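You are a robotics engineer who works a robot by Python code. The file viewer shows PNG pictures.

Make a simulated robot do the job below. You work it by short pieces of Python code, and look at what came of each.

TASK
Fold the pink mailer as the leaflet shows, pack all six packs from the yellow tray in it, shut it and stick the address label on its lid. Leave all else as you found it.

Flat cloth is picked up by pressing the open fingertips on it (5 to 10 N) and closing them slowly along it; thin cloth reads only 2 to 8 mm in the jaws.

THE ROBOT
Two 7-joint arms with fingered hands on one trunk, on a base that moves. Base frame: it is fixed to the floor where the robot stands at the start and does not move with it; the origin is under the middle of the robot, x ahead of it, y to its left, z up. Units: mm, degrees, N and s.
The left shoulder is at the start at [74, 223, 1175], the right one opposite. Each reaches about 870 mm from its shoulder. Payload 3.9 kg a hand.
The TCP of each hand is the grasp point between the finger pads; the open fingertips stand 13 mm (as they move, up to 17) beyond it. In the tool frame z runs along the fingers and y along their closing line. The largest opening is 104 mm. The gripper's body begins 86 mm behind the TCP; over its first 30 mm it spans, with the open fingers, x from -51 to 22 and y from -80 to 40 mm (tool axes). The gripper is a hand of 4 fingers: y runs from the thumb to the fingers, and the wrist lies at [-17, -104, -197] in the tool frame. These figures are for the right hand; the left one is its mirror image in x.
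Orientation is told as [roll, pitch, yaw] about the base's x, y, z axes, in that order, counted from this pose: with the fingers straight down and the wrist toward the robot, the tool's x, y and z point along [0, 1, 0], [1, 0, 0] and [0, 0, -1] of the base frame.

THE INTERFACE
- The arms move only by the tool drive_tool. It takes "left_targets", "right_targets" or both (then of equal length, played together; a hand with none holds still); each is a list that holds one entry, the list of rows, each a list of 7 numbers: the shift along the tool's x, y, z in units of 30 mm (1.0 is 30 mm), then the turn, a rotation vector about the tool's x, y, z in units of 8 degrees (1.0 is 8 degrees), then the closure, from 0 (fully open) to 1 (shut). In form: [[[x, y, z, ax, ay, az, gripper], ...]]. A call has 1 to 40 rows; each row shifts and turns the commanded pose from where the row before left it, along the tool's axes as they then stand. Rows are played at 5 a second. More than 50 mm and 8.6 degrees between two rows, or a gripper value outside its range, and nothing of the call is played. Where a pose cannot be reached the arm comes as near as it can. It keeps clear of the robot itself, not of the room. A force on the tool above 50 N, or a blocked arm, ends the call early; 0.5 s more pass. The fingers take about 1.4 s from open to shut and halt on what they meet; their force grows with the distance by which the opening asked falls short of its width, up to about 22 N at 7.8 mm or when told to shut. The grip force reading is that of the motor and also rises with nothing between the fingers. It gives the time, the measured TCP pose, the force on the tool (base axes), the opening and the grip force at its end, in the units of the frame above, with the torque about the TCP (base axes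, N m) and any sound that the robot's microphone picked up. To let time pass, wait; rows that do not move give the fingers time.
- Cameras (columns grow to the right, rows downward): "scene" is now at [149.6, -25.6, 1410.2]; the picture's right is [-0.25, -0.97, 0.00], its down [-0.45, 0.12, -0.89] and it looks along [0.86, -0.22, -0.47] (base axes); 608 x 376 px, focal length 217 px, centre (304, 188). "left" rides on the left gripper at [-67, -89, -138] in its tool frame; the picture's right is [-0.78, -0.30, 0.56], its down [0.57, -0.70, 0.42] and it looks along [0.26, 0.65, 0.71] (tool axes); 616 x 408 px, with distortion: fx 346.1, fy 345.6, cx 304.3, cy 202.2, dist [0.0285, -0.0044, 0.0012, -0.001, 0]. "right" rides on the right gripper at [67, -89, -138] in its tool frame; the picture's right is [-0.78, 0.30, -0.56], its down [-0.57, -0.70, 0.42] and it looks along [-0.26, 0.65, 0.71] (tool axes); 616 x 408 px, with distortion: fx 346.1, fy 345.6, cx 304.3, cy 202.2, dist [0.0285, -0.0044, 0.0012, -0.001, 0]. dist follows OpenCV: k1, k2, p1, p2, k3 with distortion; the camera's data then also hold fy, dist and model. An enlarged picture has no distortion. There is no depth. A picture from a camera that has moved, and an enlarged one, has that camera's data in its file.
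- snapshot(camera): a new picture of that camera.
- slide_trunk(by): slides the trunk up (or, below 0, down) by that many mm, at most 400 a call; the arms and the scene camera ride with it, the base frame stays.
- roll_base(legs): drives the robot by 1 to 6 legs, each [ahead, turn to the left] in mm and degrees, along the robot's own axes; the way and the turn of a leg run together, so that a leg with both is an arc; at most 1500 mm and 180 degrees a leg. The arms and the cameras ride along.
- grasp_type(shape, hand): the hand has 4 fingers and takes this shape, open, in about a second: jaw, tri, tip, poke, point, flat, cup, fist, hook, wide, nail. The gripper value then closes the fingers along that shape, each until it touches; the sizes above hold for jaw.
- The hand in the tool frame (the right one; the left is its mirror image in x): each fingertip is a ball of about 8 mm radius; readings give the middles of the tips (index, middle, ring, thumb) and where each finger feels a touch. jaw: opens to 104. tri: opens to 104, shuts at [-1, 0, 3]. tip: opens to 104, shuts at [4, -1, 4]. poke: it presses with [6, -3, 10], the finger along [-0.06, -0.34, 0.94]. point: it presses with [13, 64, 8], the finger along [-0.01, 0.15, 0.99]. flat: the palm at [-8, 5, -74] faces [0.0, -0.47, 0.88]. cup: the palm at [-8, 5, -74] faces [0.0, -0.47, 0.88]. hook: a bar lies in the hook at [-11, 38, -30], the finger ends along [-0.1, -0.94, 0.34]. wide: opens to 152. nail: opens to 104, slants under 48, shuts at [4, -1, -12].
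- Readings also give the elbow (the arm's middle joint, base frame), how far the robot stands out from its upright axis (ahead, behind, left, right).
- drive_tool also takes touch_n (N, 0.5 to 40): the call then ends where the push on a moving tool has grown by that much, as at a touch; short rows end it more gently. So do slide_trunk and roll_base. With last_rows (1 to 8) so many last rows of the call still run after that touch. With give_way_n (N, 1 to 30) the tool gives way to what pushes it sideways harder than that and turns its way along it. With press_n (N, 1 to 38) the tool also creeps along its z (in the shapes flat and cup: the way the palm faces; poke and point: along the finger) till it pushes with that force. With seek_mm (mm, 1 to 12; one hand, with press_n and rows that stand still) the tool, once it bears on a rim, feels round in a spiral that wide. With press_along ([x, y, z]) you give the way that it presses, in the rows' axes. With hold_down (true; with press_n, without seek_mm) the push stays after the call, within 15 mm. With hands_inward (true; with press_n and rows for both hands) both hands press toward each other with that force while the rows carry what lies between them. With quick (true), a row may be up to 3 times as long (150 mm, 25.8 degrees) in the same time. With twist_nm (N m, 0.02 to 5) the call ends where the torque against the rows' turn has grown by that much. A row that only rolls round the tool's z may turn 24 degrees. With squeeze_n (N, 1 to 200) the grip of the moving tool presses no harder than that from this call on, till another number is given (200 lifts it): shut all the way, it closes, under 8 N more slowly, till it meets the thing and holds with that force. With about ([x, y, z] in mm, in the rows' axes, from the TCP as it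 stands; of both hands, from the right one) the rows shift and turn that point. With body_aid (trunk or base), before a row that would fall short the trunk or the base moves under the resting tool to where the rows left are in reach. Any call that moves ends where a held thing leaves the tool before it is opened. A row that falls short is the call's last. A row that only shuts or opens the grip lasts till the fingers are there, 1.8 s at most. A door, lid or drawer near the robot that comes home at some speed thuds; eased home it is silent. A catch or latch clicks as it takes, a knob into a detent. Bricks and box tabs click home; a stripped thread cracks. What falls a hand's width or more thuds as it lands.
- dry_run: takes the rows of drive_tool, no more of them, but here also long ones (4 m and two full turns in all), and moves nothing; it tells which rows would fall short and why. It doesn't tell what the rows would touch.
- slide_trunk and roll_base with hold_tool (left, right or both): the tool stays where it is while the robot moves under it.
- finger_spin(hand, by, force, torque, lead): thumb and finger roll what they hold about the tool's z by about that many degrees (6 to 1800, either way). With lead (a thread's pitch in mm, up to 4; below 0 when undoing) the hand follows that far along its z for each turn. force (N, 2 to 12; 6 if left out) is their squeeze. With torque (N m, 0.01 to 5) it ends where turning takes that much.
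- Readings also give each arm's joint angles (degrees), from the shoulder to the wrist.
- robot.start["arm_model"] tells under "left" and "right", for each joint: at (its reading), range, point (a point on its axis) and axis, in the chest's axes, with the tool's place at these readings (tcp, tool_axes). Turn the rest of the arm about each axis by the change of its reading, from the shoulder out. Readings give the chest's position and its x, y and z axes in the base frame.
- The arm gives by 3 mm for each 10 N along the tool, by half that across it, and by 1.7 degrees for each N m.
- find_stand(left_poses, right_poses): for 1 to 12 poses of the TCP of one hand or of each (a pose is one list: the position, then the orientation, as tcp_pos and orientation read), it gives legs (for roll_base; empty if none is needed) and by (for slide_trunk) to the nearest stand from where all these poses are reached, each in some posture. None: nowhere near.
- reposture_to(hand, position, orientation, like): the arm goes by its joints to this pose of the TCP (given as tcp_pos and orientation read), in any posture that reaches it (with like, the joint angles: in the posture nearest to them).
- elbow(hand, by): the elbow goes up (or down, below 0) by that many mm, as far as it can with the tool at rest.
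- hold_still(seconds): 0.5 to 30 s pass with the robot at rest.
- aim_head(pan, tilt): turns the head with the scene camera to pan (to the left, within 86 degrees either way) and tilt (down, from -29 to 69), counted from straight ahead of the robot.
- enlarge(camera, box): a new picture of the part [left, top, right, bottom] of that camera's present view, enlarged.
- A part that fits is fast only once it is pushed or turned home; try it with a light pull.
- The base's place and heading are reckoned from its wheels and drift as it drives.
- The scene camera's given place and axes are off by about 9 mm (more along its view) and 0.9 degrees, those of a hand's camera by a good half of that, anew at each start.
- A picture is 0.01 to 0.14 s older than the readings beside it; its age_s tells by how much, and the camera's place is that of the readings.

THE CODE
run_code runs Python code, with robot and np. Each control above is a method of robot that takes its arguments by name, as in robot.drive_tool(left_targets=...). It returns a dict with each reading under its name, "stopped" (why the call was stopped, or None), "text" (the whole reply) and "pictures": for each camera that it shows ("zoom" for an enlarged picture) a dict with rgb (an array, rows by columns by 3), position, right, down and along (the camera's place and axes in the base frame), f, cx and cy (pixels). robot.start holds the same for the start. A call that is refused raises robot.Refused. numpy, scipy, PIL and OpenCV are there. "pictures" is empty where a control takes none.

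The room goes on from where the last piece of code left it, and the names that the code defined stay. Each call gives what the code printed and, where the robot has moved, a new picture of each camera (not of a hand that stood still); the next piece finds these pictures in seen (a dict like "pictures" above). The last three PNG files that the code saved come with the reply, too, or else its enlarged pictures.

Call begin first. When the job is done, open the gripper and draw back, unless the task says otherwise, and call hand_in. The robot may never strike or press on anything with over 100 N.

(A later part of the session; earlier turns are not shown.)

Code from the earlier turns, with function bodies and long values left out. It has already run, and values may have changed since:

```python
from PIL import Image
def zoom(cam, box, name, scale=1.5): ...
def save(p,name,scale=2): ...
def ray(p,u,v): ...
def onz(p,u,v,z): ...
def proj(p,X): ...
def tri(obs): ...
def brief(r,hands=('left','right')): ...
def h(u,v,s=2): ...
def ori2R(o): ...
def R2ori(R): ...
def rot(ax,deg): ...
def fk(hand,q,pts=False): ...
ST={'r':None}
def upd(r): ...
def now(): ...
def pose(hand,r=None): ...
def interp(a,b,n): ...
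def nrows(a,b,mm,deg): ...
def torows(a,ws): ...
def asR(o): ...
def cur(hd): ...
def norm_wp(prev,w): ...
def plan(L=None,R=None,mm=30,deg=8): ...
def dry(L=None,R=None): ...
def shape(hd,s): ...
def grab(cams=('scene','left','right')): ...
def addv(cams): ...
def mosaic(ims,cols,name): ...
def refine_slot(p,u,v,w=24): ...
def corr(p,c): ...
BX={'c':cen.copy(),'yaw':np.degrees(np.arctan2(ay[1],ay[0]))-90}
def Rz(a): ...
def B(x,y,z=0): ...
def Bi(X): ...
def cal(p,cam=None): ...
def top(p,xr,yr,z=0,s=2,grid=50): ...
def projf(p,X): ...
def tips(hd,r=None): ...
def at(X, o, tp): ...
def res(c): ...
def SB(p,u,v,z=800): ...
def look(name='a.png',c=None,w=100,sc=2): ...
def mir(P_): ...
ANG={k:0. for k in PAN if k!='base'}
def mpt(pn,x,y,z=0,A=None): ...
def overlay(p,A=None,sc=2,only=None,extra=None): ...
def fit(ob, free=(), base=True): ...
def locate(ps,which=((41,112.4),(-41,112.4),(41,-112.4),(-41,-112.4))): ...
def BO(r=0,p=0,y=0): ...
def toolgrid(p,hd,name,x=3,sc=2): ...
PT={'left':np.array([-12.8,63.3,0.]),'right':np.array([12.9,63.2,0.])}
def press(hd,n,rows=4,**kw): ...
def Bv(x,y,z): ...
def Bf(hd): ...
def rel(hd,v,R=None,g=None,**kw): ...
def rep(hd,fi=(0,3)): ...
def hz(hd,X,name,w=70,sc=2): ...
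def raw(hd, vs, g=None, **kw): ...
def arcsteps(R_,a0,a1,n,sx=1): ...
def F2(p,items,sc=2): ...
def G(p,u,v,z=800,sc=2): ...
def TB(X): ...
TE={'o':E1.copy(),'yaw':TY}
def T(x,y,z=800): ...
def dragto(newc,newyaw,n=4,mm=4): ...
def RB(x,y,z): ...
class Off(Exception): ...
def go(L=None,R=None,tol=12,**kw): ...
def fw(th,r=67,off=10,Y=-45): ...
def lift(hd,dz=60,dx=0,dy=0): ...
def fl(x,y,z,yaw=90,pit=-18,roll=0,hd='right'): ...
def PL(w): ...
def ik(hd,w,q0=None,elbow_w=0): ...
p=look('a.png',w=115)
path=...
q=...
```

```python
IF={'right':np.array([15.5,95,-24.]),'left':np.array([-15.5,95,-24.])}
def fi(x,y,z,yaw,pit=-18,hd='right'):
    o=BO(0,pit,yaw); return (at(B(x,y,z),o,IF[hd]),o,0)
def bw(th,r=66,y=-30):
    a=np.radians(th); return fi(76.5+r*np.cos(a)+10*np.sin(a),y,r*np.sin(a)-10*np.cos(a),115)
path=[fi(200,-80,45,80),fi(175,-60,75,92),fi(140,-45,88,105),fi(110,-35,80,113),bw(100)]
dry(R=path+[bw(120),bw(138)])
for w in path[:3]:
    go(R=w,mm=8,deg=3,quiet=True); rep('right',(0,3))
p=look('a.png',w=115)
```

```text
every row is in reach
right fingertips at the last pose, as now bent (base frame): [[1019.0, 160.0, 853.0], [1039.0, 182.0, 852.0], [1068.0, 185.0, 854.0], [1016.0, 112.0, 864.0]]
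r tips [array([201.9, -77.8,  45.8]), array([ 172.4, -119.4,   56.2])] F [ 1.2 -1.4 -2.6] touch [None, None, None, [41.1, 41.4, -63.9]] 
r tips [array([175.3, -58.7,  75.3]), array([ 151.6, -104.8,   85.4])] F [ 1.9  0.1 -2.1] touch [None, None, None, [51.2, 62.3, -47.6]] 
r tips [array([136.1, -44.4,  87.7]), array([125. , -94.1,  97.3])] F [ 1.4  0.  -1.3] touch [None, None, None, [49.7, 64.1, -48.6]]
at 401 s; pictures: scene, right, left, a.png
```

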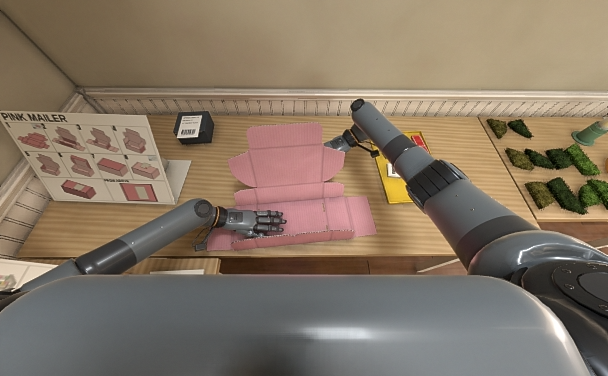

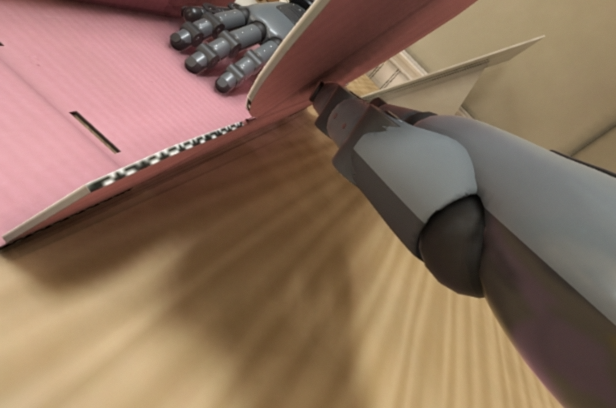

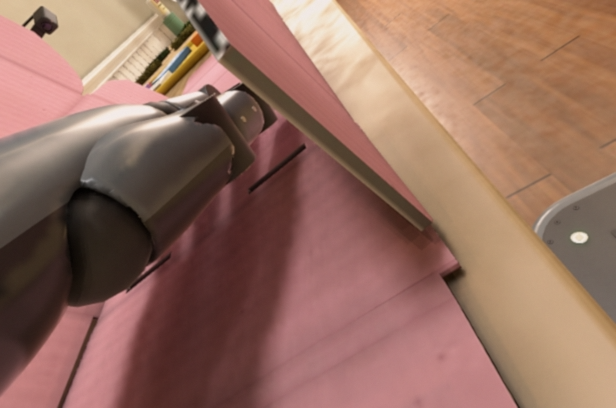

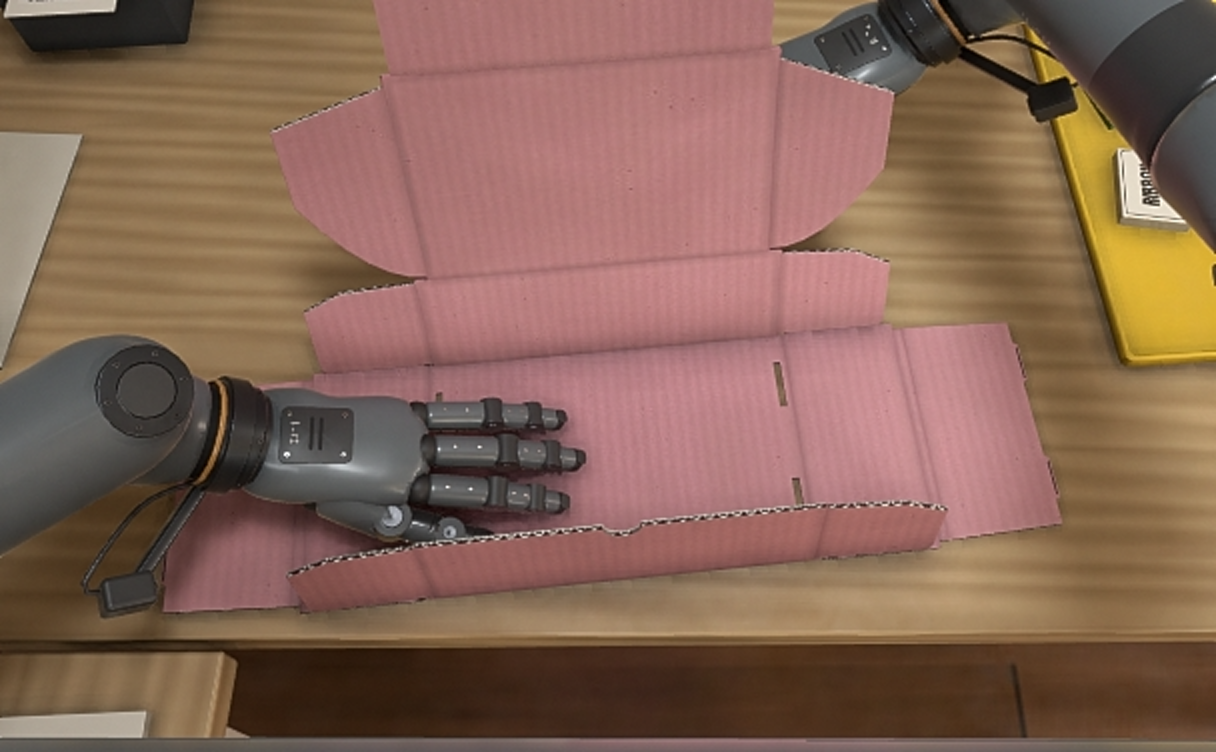

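```python
for w in (path[3],bw(100),bw(112),bw(124)):
    go(R=w,mm=6,deg=3,pad=2,quiet=True); rep('right',(0,3))
rep('left',(1,))
ANG['K']=124
p=look(None,w=115); Image.fromarray(overlay(p)).save('a.png')
```

```text
r tips [array([110. , -32.4,  82.1]), array([106.6, -83.3,  91.3])] F [ 2.8 -0.1 -0.2] touch [None, None, None, [48.8, 63.1, -47.2]] 
r tips [array([ 72.3, -31. ,  65.7]), array([ 72.9, -77.8,  76.5])] F [ 2.9 -1.  -0.6] touch [[22.0, 103.0, -23.0], None, None, [42.7, 61.4, -39.9]] 
r tips [array([ 59.8, -29.9,  66.4]), array([ 57.3, -81.3,  74.6])] F [2.6 0.6 0.5] touch [None, None, None, [48.2, 58.6, -39.1]] 
r tips [array([ 45.7, -31.3,  56.3]), array([ 40.3, -83.6,  70.5])] F [ 1.2 -0.8  0.5] touch [None, None, None, [50.7, 58.2, -39.8]] 
l tips [array([-0.5, 28.3,  6.6])] F [ 0.3  1.5 20.3] touch [[-17.0, 95.2, -18.5], [11.4, 104.8, -15.8], [39.0, 96.1, -17.5], None]
at 408 s; pictures: scene, right, left, a.png
```

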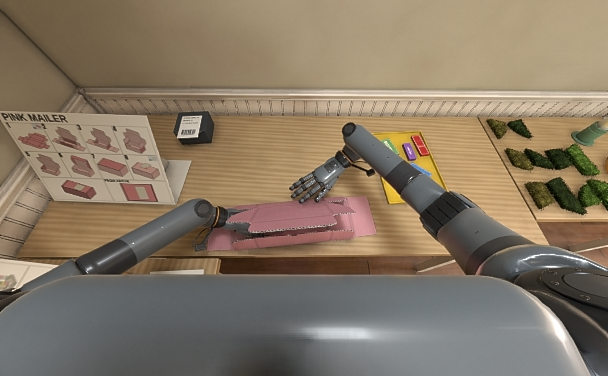

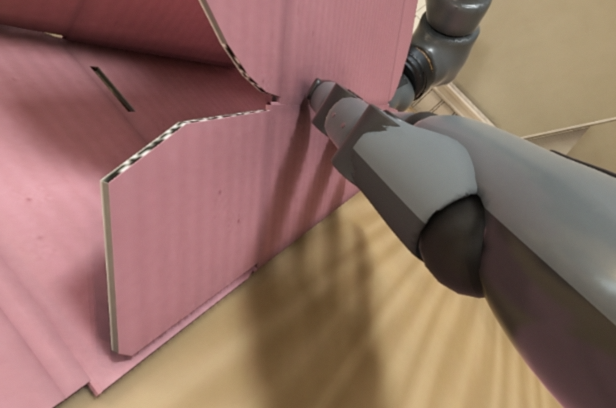

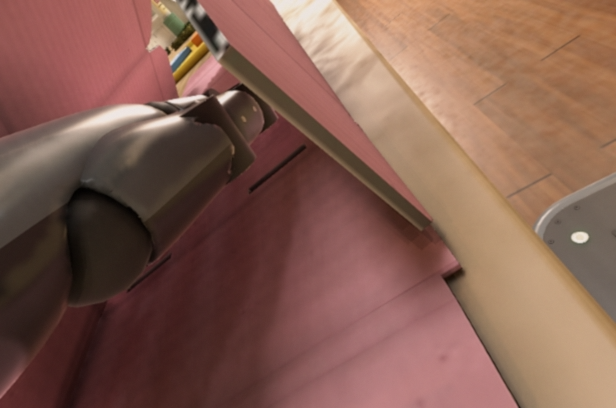

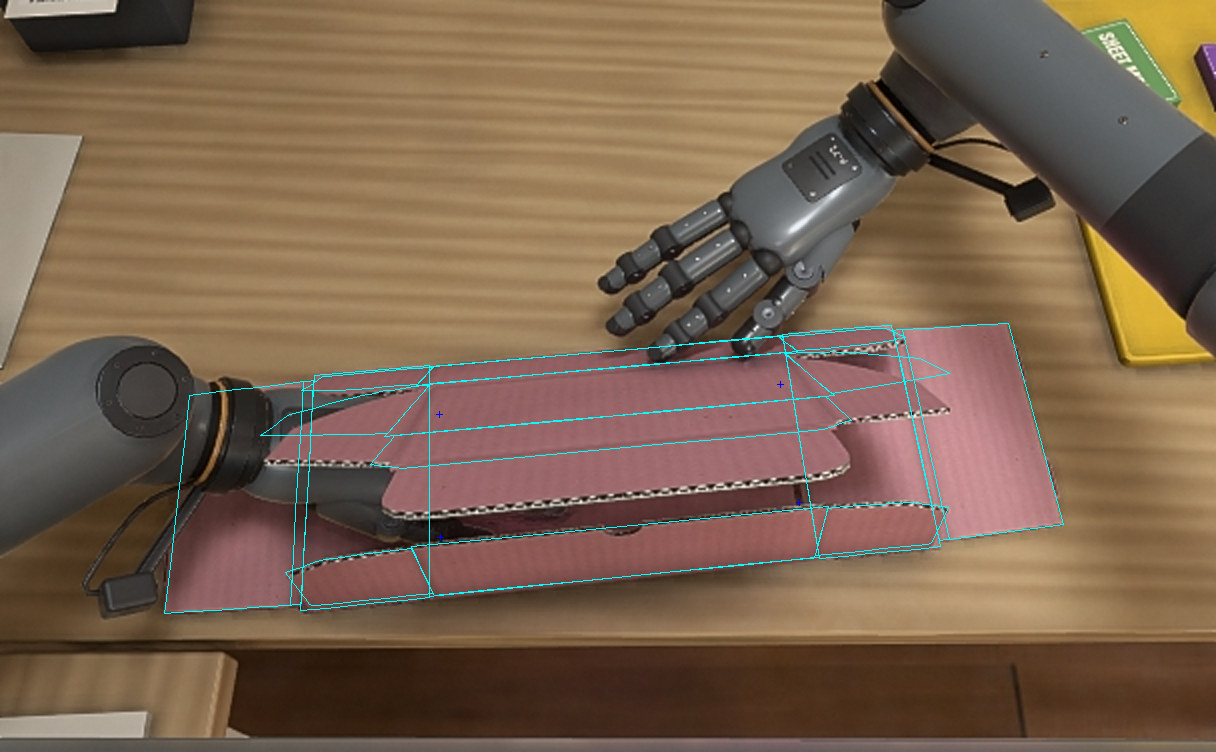

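```python
go(R=[bw(110),bw(95),fi(110,-35,70,113),fi(135,-40,70,108)],mm=6,deg=3,pad=3,quiet=True); rep('right',(0,3))
ANG['K']=85
p=look(None,w=135,c=B(40,0,100)); Image.fromarray(overlay(p)).save('a.png')
```

```text
off right [-9.5  3.8 -1.3] 2.5
r tips [array([121.9, -39.1,  64.7]), array([112.3, -88.2,  77.8])] F [-0.9  0.6  0.8] touch None
at 412 s; pictures: scene, right, a.png
```

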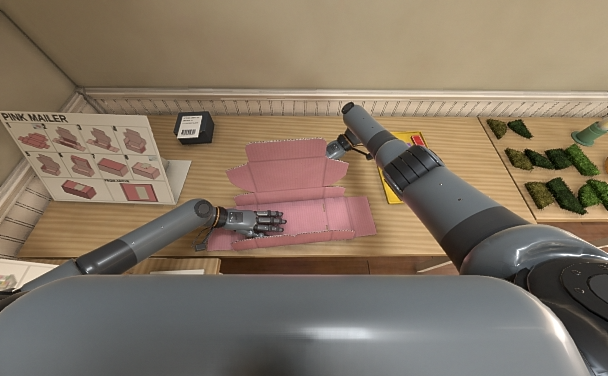

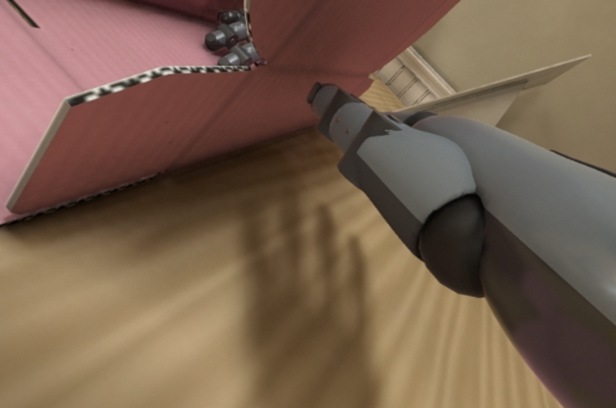

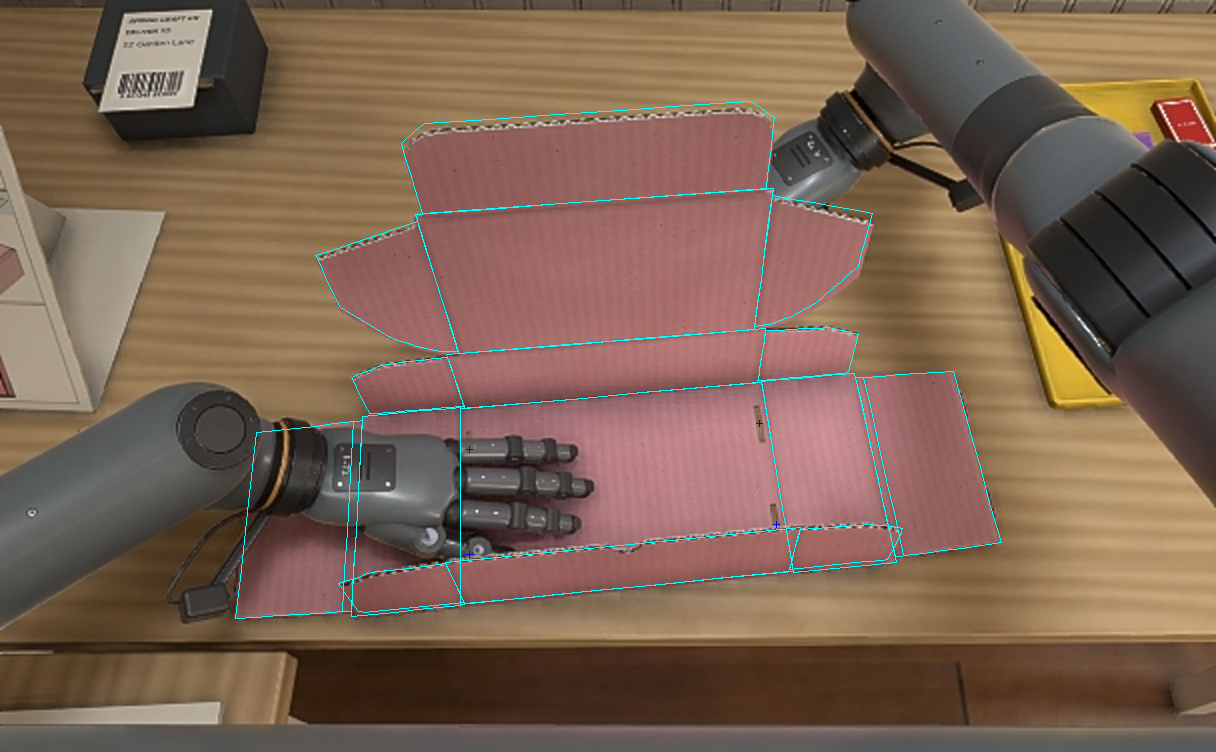

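```python
go(R=[bw(95),bw(110),bw(120),bw(128)],mm=6,deg=3,pad=3,quiet=True); rep('right',(0,3))
go(R=[bw(110),bw(95),fi(110,-40,72,108),fi(135,-90,75,95)],mm=6,deg=3,pad=3,quiet=True)
go(R=[fi(135,-215,110,75),fi(40,-240,130,60,-10)],mm=15,deg=5,quiet=True)
ANG['K']=88
p=look(None,w=135,c=B(40,0,100)); Image.fromarray(overlay(p)).save('a.png')
```

```text
r tips [array([ 42.5, -32.8,  60.5]), array([ 38.7, -84.2,  69.8])] F [ 2.1 -1.5  1.9] touch [None, None, None, [50.9, 55.9, -39.0]] 
  off right [3.9 0.5 3.3] 0.4
at 425 s; pictures: scene, right, a.png
```

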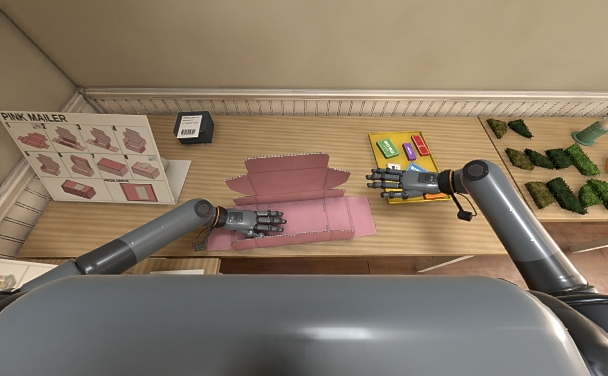

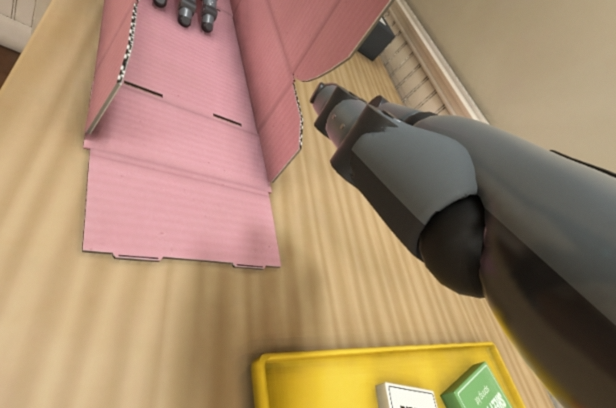

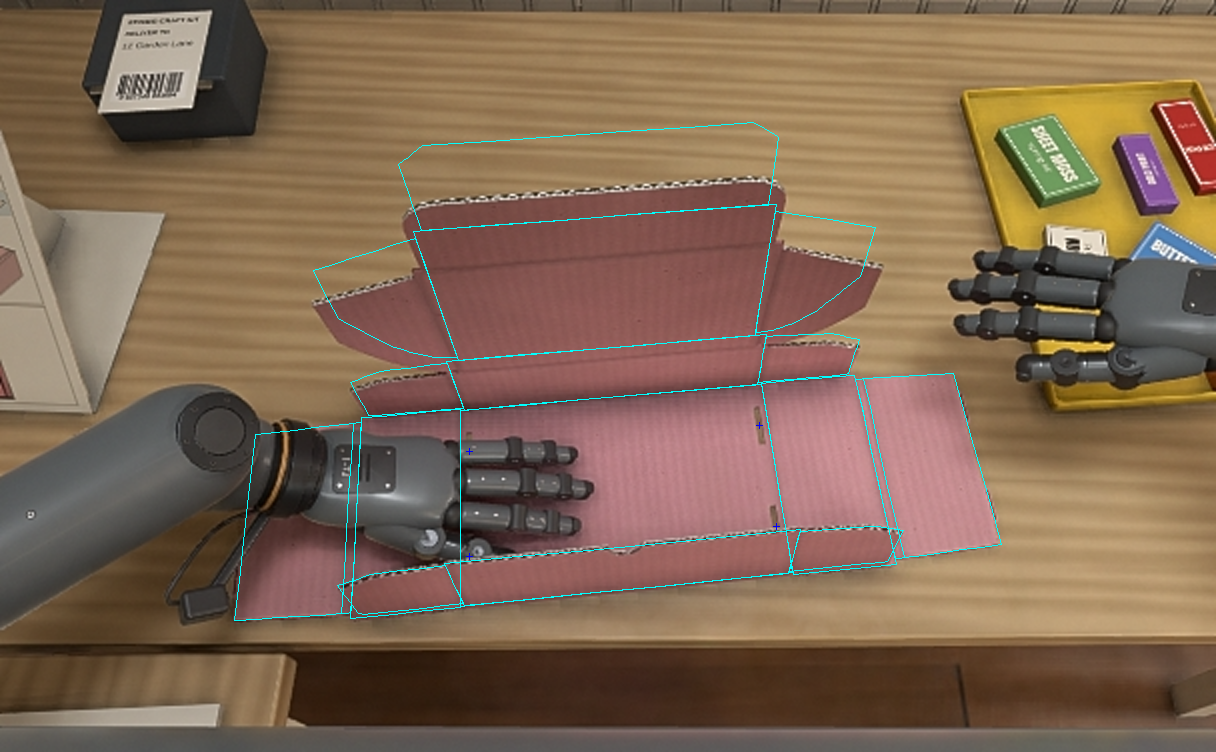

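```python
shape('right','point')
def pt(x,y,z,yaw,pit=0,hd='right',roll=0):
    o=BO(roll,pit,yaw); return (at(B(x,y,z),o,PT[hd]),o,0)
dry(R=[pt(20,-150,130,30),pt(40,-65,110,15),pt(55,-65,66,15),pt(80,-65,66,15),pt(30,-65,66,15),pt(-45,-65,66,60),pt(-85,-65,66,60)])
go(R=[pt(20,-150,130,30),pt(35,-65,110,15),pt(50,-65,66,15)],mm=15,deg=5,quiet=True)
go(R=pt(78,-65,66,15),mm=3,pad=2,quiet=True); rep('right',(0,))
go(R=pt(40,-65,66,15),mm=3,quiet=True)
go(R=pt(-45,-65,66,60),mm=12,deg=5,quiet=True)
go(R=pt(-82,-65,66,60),mm=3,pad=2,quiet=True); rep('right',(0,))
go(R=pt(-45,-65,66,60),mm=3,quiet=True)
go(R=[pt(-35,-65,110,60),pt(-20,-220,130,60)],mm=15,quiet=True)
ANG['K']=90;ANG['F']=90
p=look(None,w=135,c=B(40,0,100)); Image.fromarray(overlay(p)).save('a.png')
```

```text
every row is in reach
right fingertips at the last pose, as now bent (base frame): [[898.0, 130.0, 870.0], [881.0, 53.0, 920.0], [896.0, 41.0, 925.0], [875.0, 104.0, 896.0]]
r tips [array([ 76.7, -66.5,  66.4])] F [-0.5  0.3 -0.2] touch [[8.8, 70.6, 6.3], None, None, None] 
r tips [array([-81.4, -63.9,  65.5])] F [ 1.4  0.2 -0.7] touch [[18.0, 60.4, 0.2], None, None, None]
at 449 s; pictures: scene, right, a.png
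```

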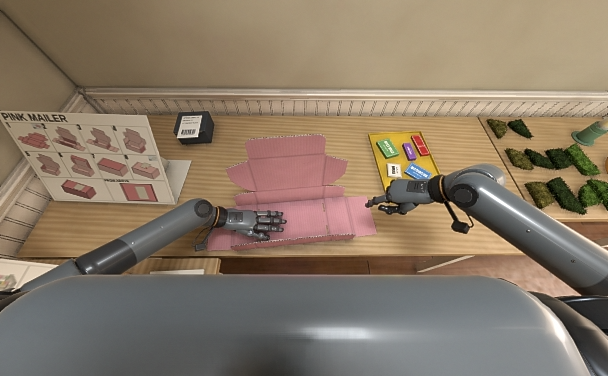

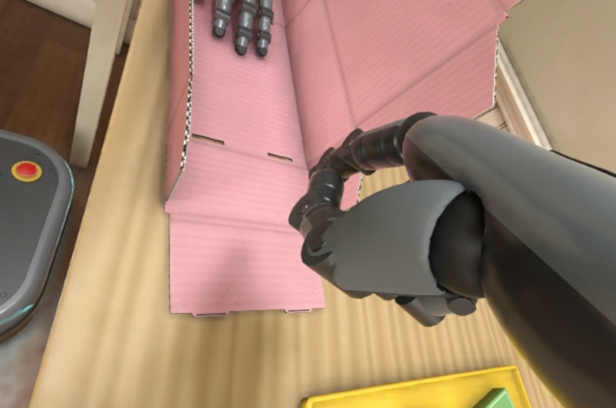

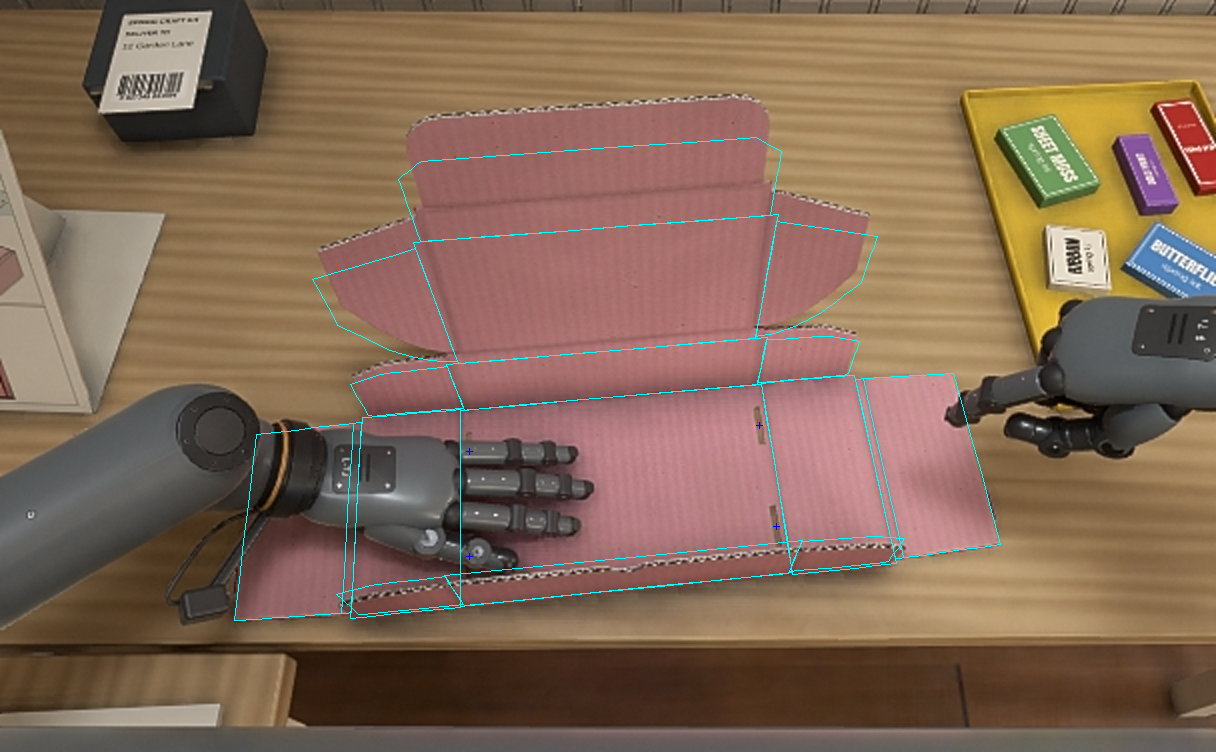

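```python
ANG['K']=84;ANG['F']=86
def ear(sx,sy,ph,r=57,z=42,yaw=90,pit=-30,off=10.5,lean=4):
    a=np.radians(ph); hd='left' if sy>0 else 'right'
    x=76.5+z*np.tan(np.radians(lean))-r*np.sin(a)+off*np.cos(a); y=116+r*np.cos(a)+off*np.sin(a)
    return pt(sx*x,sy*y,z,-sy*yaw,pit,hd)
pth=[pt(-105,-200,120,75,-25),pt(-102,-175,42,85,-30)]+[ear(-1,-1,a,yaw=85) for a in range(0,136,15)]
dry(R=pth)
go(R=pth[:2],mm=15,deg=5,quiet=True); rep('right',(0,3))
for a0,a1 in ((0,45),(45,90),(90,132)):
    go(R=[ear(-1,-1,a,yaw=85) for a in np.linspace(a0,a1,8)],mm=6,pad=2,quiet=True); print(a1,end=' '); rep('right',(0,))
ANG['eFR']=132
p=look(None,w=80,c=B(0,-100,40)); Image.fromarray(overlay(p)).save('b.png')
go(R=[ear(-1,-1,a,yaw=85) for a in np.linspace(132,65,8)],mm=6,pad=2,quiet=True); rep('right',(0,))
ANG['eFR']=90
p=look(None,w=80,c=B(0,-100,40)); Image.fromarray(overlay(p)).save('a.png')
```

```text
every row is in reach
right fingertips at the last pose, as now bent (base frame): [[950.0, 109.0, 845.0], [965.0, 18.0, 858.0], [984.0, 12.0, 862.0], [940.0, 68.0, 851.0]]
r tips [array([-104.4, -174.9,   41.8]), array([-114. , -216.2,   47.8])] F [-0.9 -0.4  0.2] touch None 
45 r tips [array([ -48.9, -165.2,   43.2])] F [-5.5 -5.1  1.8] touch [[8.3, 69.3, 5.0], None, None, None] 
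90 r tips [array([ -21.6, -127. ,   42.8])] F [-8.2 -8.9  7. ] touch [[9.7, 68.4, 4.8], [-17.8, 21.1, -25.1], None, None] 
  off right [  5.1 -13.    0.6] 1.9
time: 464.3
left_tcp_pos: [978.1, 324.5, 761.8]
left_orientation: [1.5, -14.0, -90.7]
left_ft_force: [1.2, 20.0, 20.8]
left_mean force: [2.29, 18.06, 21.79]
left_still pressing with: 20
left_torque: [-3.26, -0.41, -0.38]
left_width: 0.0
left_finger_force: 0.1
left_shape: flat
left_fingertips: [[-17.2, 95.2, -24.9], [11.4, 106.7, -20.2], [39.3, 97.4, -24.4], [-46.5, 53.4, -45.8]]
left_touch: [[-16.5, 95.5, -19.5], [10.6, 104.8, -15.1], -, [-55.4, 60.3, -47.0]]
left_joint angles: [-2.1, 52.4, -39.8, 105.6, 93.0, -42.2, -79.1]
left_elbow: [746.7, 642.7, 1115.3]
right_tcp_pos: [964.2, 36.5, 813.0]
right_orientation: [0.0, -29.7, 82.6]
right_ft_force: [0.8, -31.6, 7.8]
right_mean force: [0.44, -29.99, 9.27]
right_torque: [0.76, -0.13, -0.23]
right_width: 96.0
right_finger_force: 0.1
right_shape: point
right_fingertips: [[12.3, 55.0, 3.1], [-10.2, -7.0, -55.7], [-30.3, -9.7, -61.9], [19.2, 30.2, -26.3]]
right_touch: [[7.9, 60.1, 8.3], [-17.2, 20.5, -24.6], -, -]
right_joint angles: [-5.5, 39.4, -20.5, 99.1, 103.7, -66.3, -91.6]
right_elbow: [637.1, -186.6, 1074.0]
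right joints allow a turn about the tool's z of: [100.0, -360.0]
trunk travel left (down, up): [-759.0, 181.0]
robot x, y, heading: [614.0, 217.0, -6.8]
stands out: [423.0, 243.0, 519.0, 478.0]
chest position: [611.1, 213.5, 1306.1]
chest axes: [[0.9936, -0.1134, 0.0018], [0.1134, 0.9936, 0.0019], [-0.002, -0.0016, 1.0]]
head pan, tilt: [0.0, 59.9]
Traceback (most recent call last):
  File "code65", line 11, in <module>
    go(R=[ear(-1,-1,a,yaw=85) for a in np.linspace(a0,a1,8)],mm=6,pad=2,quiet=True); print(a1,end=' '); rep('right',(0,))
    ~~^^^^^^^^^^^^^^^^^^^^^^^^^^^^^^^^^^^^^^^^^^^^^^^^^^^^^^^^^^^^^^^^^^^^^^^^^^^^^
  File "code39", line 11, in go
    if (e>tol and 'press_n' not in kw) or ea>5: print(r['text']); raise Off(k)
                                                                  ^^^^^^^^^^^^
Off: right
at 464 s; pictures: scene, right, left
```

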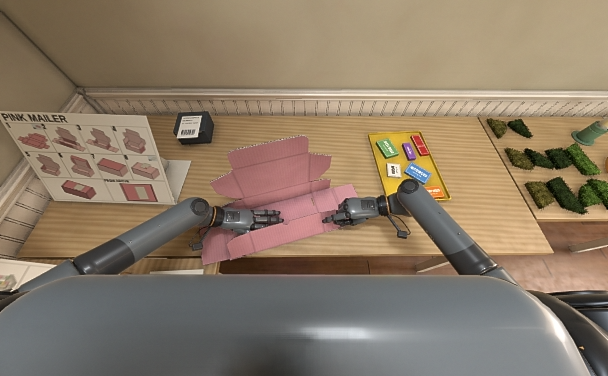

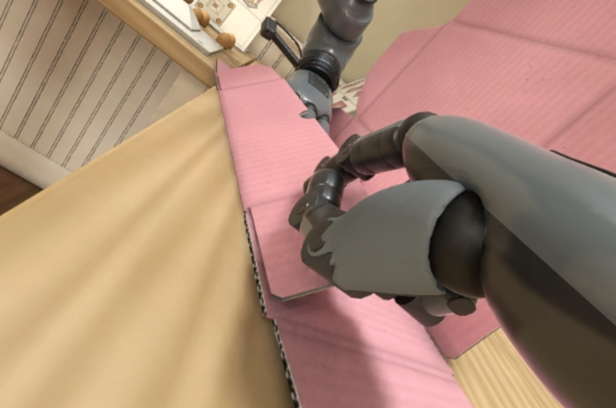

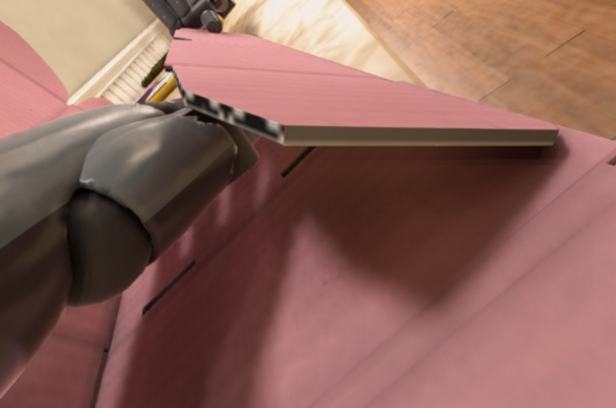

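```python
p=look('b.png',w=80,c=B(0,-60,40))
go(R=(pose('right')[0]+Bv(0,-35,0),),mm=6,quiet=True,tol=30); rep('right',(0,))
go(R=(pose('right')[0]+Bv(-20,-40,70),),mm=10,quiet=True,tol=30); rep('right',(0,)); rep('left',(1,3))
p=look('a.png',w=135,c=B(40,0,100))
```

```text
off right [-2.5 15.4 -1.4] 1.1
r tips [array([ -26.1, -117.9,   40.4])] F [-2.2  0.8  1.7] touch [None, [-18.6, 22.2, -25.2], None, None] 
r tips [array([ -45.8, -158. ,  111.3])] F [-0.3 -0.2  0.9] touch None 
l tips [array([ 2.1, 31.9,  5.1]), array([-50.7,  85.1,  20.6])] F [ 1.9  5.7 20.3] touch [[-17.1, 93.7, -18.0], [11.3, 104.2, -15.6], None, None]
at 468 s; pictures: scene, right, left, b.png, a.png
```

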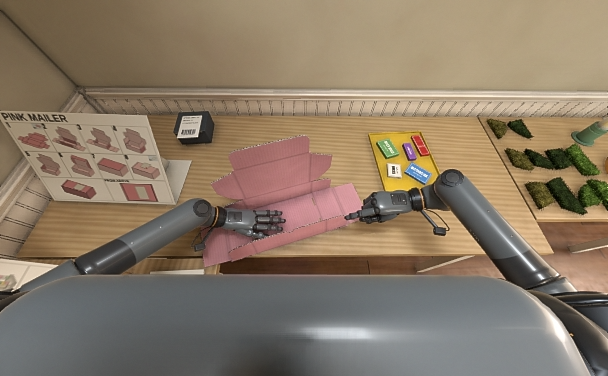

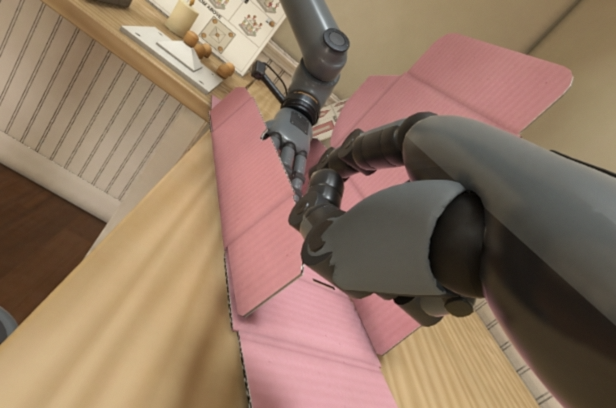

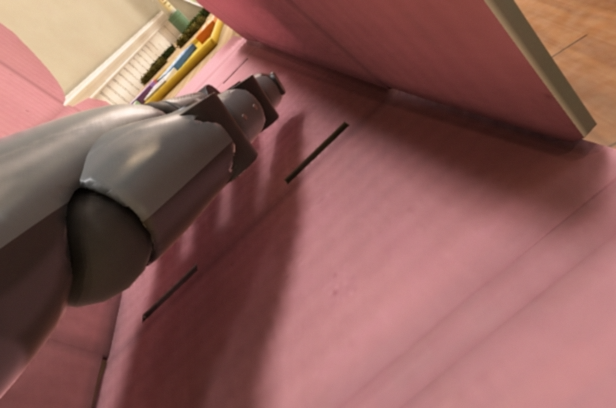

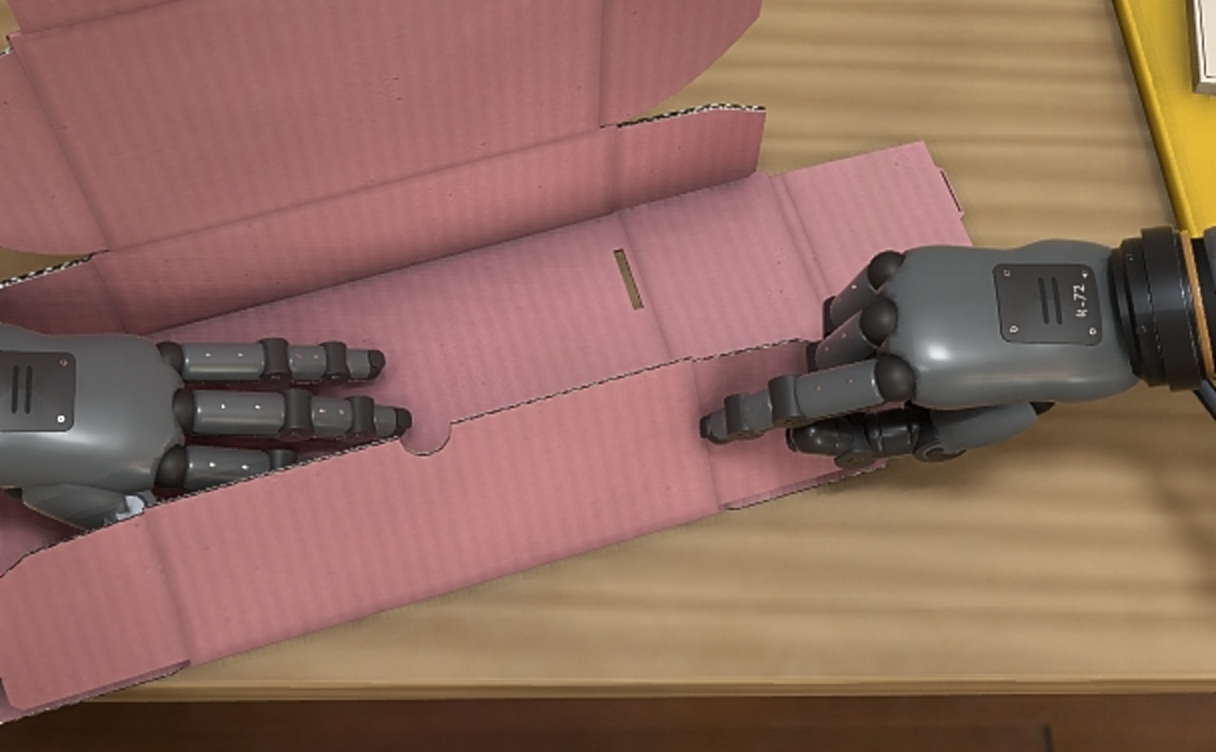

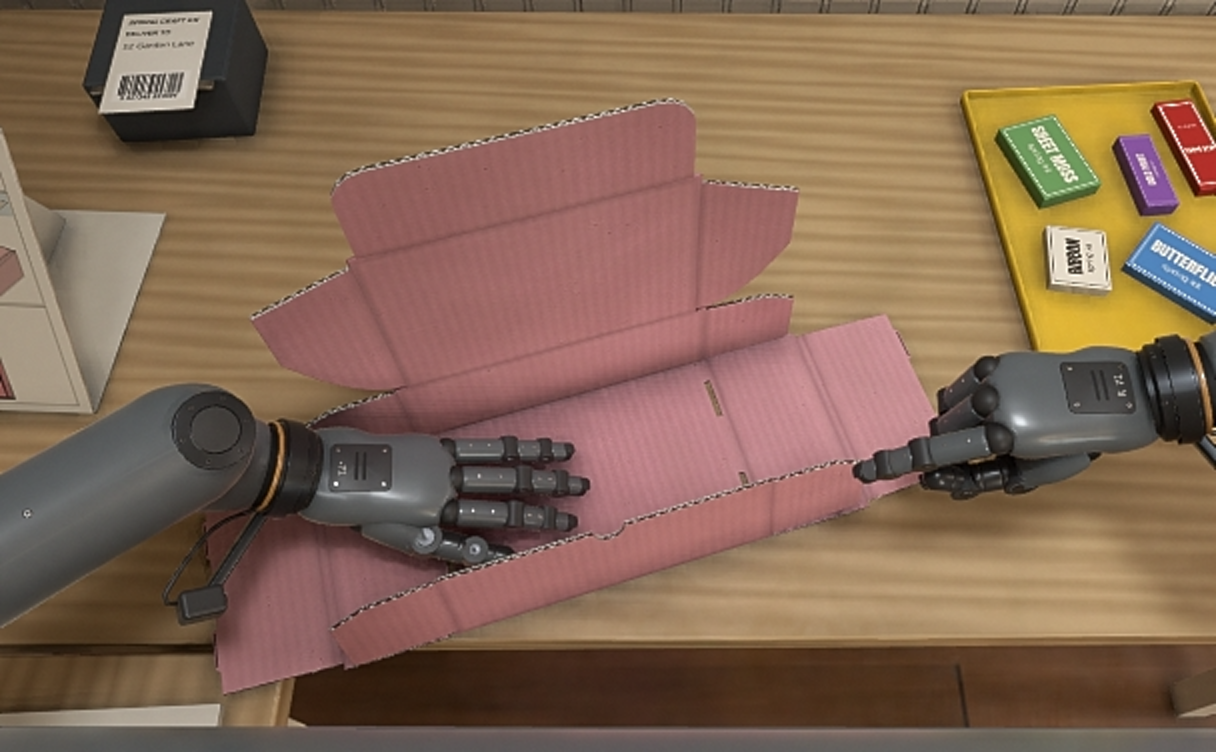

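```python
lift('left',25,dx=6); lift('left',90,dy=20)
go(L=(B(-30,200,150),BO(0,0,-70)),R=pt(-40,-230,150,60),mm=20,deg=6,quiet=True)
shape('left','jaw')
p=look('a.png',w=135,c=B(40,0,100))
```

```text
off left [-3.3 -1.3 -8. ] 2.8
  off left [ 2.6 -0.6 -2.1] 1.6
  off left [  2.6  -5.  -12.6] 2.9
time: 473.4
left_tcp_pos: [956.8, 385.9, 939.4]
left_orientation: [-0.2, -1.6, -72.9]
left_ft_force: [0.2, 0.0, 0.2]
left_torque: [-0.01, 0.02, -0.02]
left_width: 0.0
left_finger_force: 0.0
left_shape: flat
left_fingertips: [[-16.0, 93.0, -21.0], [11.7, 105.8, -18.9], [39.3, 97.4, -24.4], [-40.9, 56.3, -47.2]]
left_joint angles: [-29.7, 38.8, -2.8, 143.9, 60.4, -74.6, -41.5]
left_elbow: [609.8, 614.7, 1101.0]
left hand out of reach, approached as far as the arm can: row 7 (row 7: joint 4 at its end (1 is at the shoulder); short by 12.0 mm and 3.0 degrees)
right_tcp_pos: [918.3, -101.4, 951.5]
right_orientation: [0.3, -0.2, 59.7]
right_ft_force: [0.2, -0.5, -0.4]
right_torque: [-0.03, 0.03, 0.01]
right_width: 0.0
right_finger_force: 0.0
right_shape: point
right_fingertips: [[12.7, 63.0, -0.3], [-10.2, -7.0, -55.7], [-30.1, -9.9, -60.9], [19.2, 30.2, -26.3]]
right_joint angles: [-34.6, 70.3, 7.3, 137.7, 85.9, -53.9, -43.4]
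right_elbow: [545.3, -269.7, 1229.8]
left joints allow a turn about the tool's z of: [200.0, 0.0]
right joints allow a turn about the tool's z of: [20.0, -180.0]
trunk travel left (down, up): [-759.0, 181.0]
robot x, y, heading: [614.0, 217.0, -6.8]
stands out: [408.0, 243.0, 473.0, 569.0]
chest position: [614.1, 215.9, 1305.8]
chest axes: [[0.9936, -0.1131, -0.0001], [0.1131, 0.9936, -0.0002], [0.0002, 0.0002, 1.0]]
head pan, tilt: [0.0, 59.9]
Traceback (most recent call last):
  File "code67", line 3, in <module>
    go(L=(B(-30,200,150),BO(0,0,-70)),R=pt(-40,-230,150,60),mm=20,deg=6,quiet=True)
    ~~^^^^^^^^^^^^^^^^^^^^^^^^^^^^^^^^^^^^^^^^^^^^^^^^^^^^^^^^^^^^^^^^^^^^^^^^^^^^^
  File "code39", line 11, in go
    if (e>tol and 'press_n' not in kw) or ea>5: print(r['text']); raise Off(k)
                                                                  ^^^^^^^^^^^^
Off: left
at 473 s; pictures: scene, right, left
```

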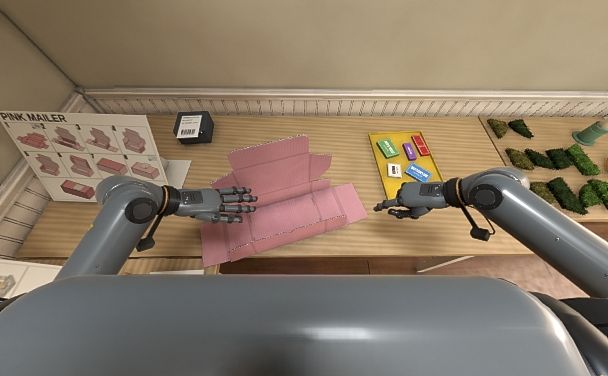

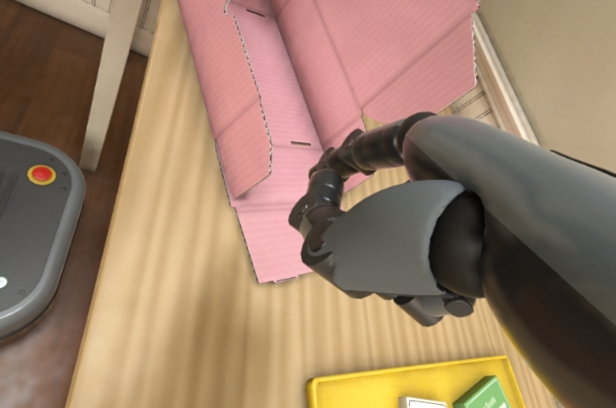

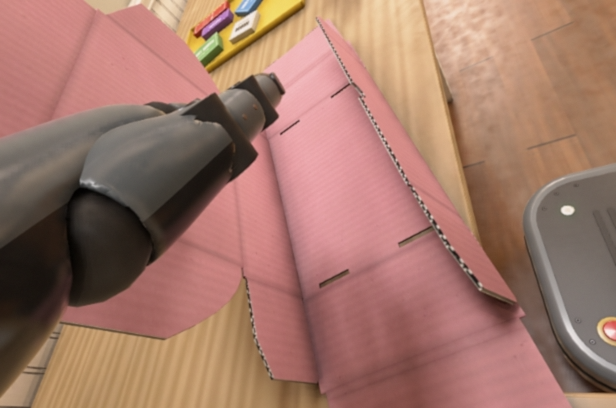

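```python
r=upd(robot.slide_trunk(by=50)); r=upd(robot.roll_base(legs=[[-70,0]])); print(r['robot x, y, heading'])
shape('left','jaw')
robot.aim_head(pan=0,tilt=58)
p=look('a.png',w=115,c=B(20,0,60))
```

```text
[546.0, 222.9, -6.4]
at 478 s; pictures: scene, right, left, a.png
```

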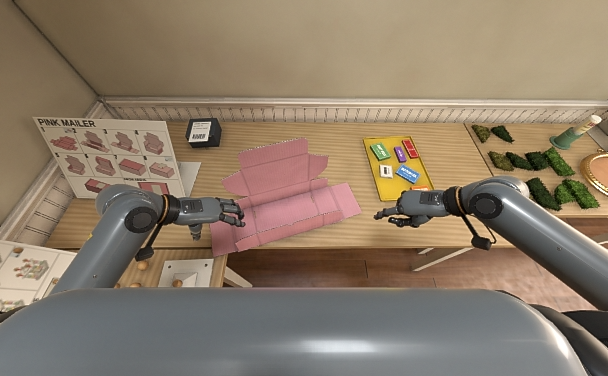

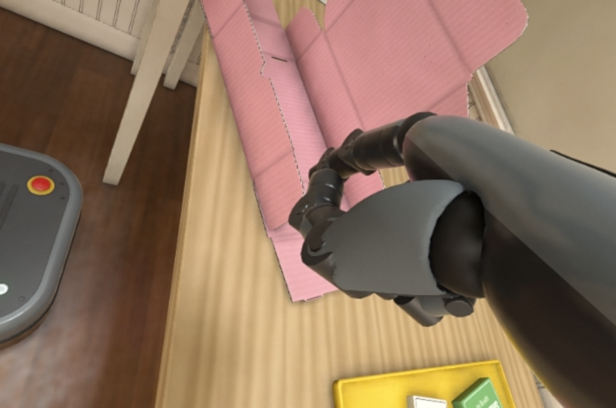

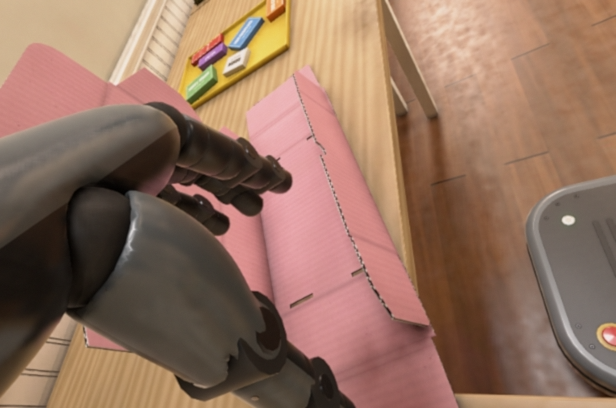

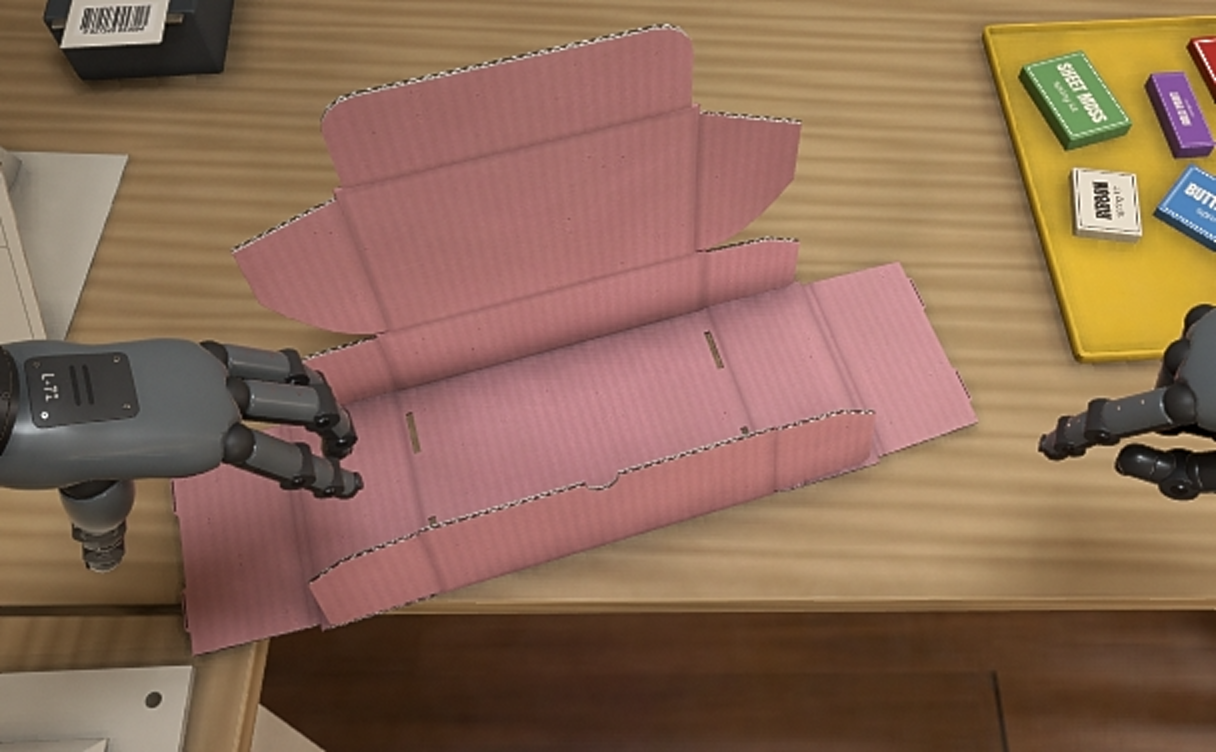

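```python
ANG['eFR']=5; ANG['F']=105; BX['yaw']+=10
fit(F2(p,[((413,432),'base',(41,112.4)),((713,350),'base',(41,-112.4)),((193,655),'iL',(-71,275)),((977,422),'iR',(-71,-275)),((899,262),'iR',(71,-275)),((414,528),'F',(-152,116)),((778,426),'F',(-152,-116)),((705,250),'K',(152,-116)),((336,187),'lid',(302.5,107.5)),((698,103),'lid',(302.5,-107.5)),((873,412),'eFR',(-134,-188.5))]),free=['F','K','lid','eFR']); print(BX)
TE['o']=G(p,700,598); TE['yaw']=np.degrees(np.arctan2(*(G(p,300,604)-G(p,1150,597))[1::-1]))-90; print(TE)
def Ti(X): return Rz(-TE['yaw'])@(np.array(X)-TE['o'])
print('box',Ti(BX['c']),'tray',Ti(G(p,1075,358,812)),'leaflet',Ti(G(p,45,340,830)),'left table',Ti(G(p,268,615)),'robot',Ti(np.r_[ST['r']['robot x, y, heading'][:2],0]))
shape('left','tri')
xw=-76.5-48*np.cos(np.radians(ANG['F']))-1
dry(L=[(B(-30,120,130),BO(0,0,-50)),(B(-40,0,115),BO(0,5,0)),(B(xw,0,100),BO(0,8,0)),(B(xw,0,47),BO(0,8,0))])
```

```text
fit: shift [ 6.3 23.8  1.5] {'F': 102.2, 'K': 87.3, 'lid': -0.3, 'eFR': 1.6} res [-0.3 -0.5  0.3 -0.4 -0.7 -0.1  0.9  0.2  0.4  0.3  1.2  0.4 -1.7  0.1  0.4 -0.2 -1.4  0.4  0.2 -0.2  1.2 -0.7]
{'c': array([988.6, 214.4, 802. ]), 'yaw': np.float64(11.006880221129034)}
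{'o': array([868.1, 145.1, 800. ]), 'yaw': np.float64(-5.736978460332239)}
box [112.9  81.    2. ] tray [ 170.7 -278.1   12. ] leaflet [179.  460.7  30. ] left table [ -8.8 280.6   0. ] robot [-328.1   45.3 -800. ]
every row is in reach
left fingertips at the last pose, as now bent (base frame): [[982.0, 200.0, 837.0], [978.0, 223.0, 836.0], [916.0, 230.0, 897.0], [864.0, 190.0, 855.0]]
at 479 s; pictures: scene
```

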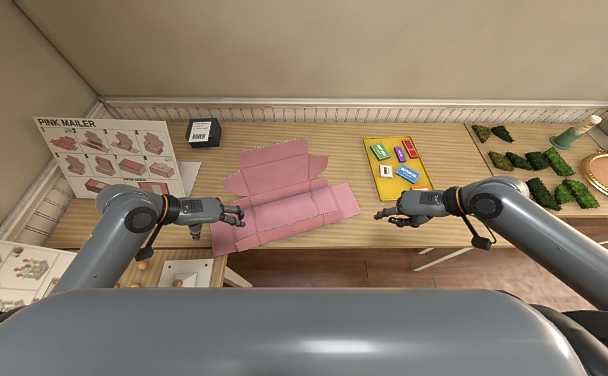

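```python
shape('left','jaw')
go(L=[(B(-30,120,130),BO(0,0,-50),0.4),(B(-40,0,115),BO(0,5,0),0.5),(B(xw,0,100),BO(0,5,0),0.5)],mm=20,deg=5,quiet=True)
go(L=(B(xw,0,47),BO(0,5,0),0.55),mm=8,touch_n=4,quiet=True); rep('left',(0,1,3))
go(L=(None,None,0.85),pad=2,quiet=True); go(L=(None,None,1.0),pad=4,squeeze_n=20,quiet=True); rep('left',(0,1,3))
go(L=(B(xw-6,0,55),BO(0,0,0)),mm=4,quiet=True)
BX['c']=T(105,25,802); BX['yaw']=TE['yaw']
go(L=(B(-76,0,55),BO(0,0,-6)),mm=5,deg=2,touch_n=8,quiet=True); rep('left',(0,1,3))
ANG['F']=90;ANG['eFR']=0
p=look(None,w=115,c=B(20,0,60)); Image.fromarray(overlay(p)).save('a.png')
```

```text
l tips [array([-34.9,  -8.7,  41.5]), array([-34.8,  14.1,  41.5]), array([-99.5,   2.1,  48.6])] F [ 0.  -0.3  0.6] touch None 
l tips [array([-60.5,  -6.3,  45.3]), array([-61.1,  12.9,  44.6]), array([-73.9,   1.5,  46.7])] F [ 0.4 -0.2 -0.5] touch [[-8.2, 2.3, 2.7], [10.6, 0.4, 4.1], [29.8, -0.7, 0.9], [0.0, -2.4, 2.8]] 
  off left [ 3.3  0.8 -1.7] 0.3
l tips [array([-65.6,  -6.5,  50.5]), array([-66.2,  11.9,  50.2]), array([-79.8,   0.7,  50.2])] F [-0.6  0.7 -0.2] touch [[-8.3, 2.8, 2.0], [9.8, -0.7, 3.3], [27.7, -3.7, 0.0], [0.0, -2.4, 3.6]]
at 494 s; pictures: scene, left, a.png
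```

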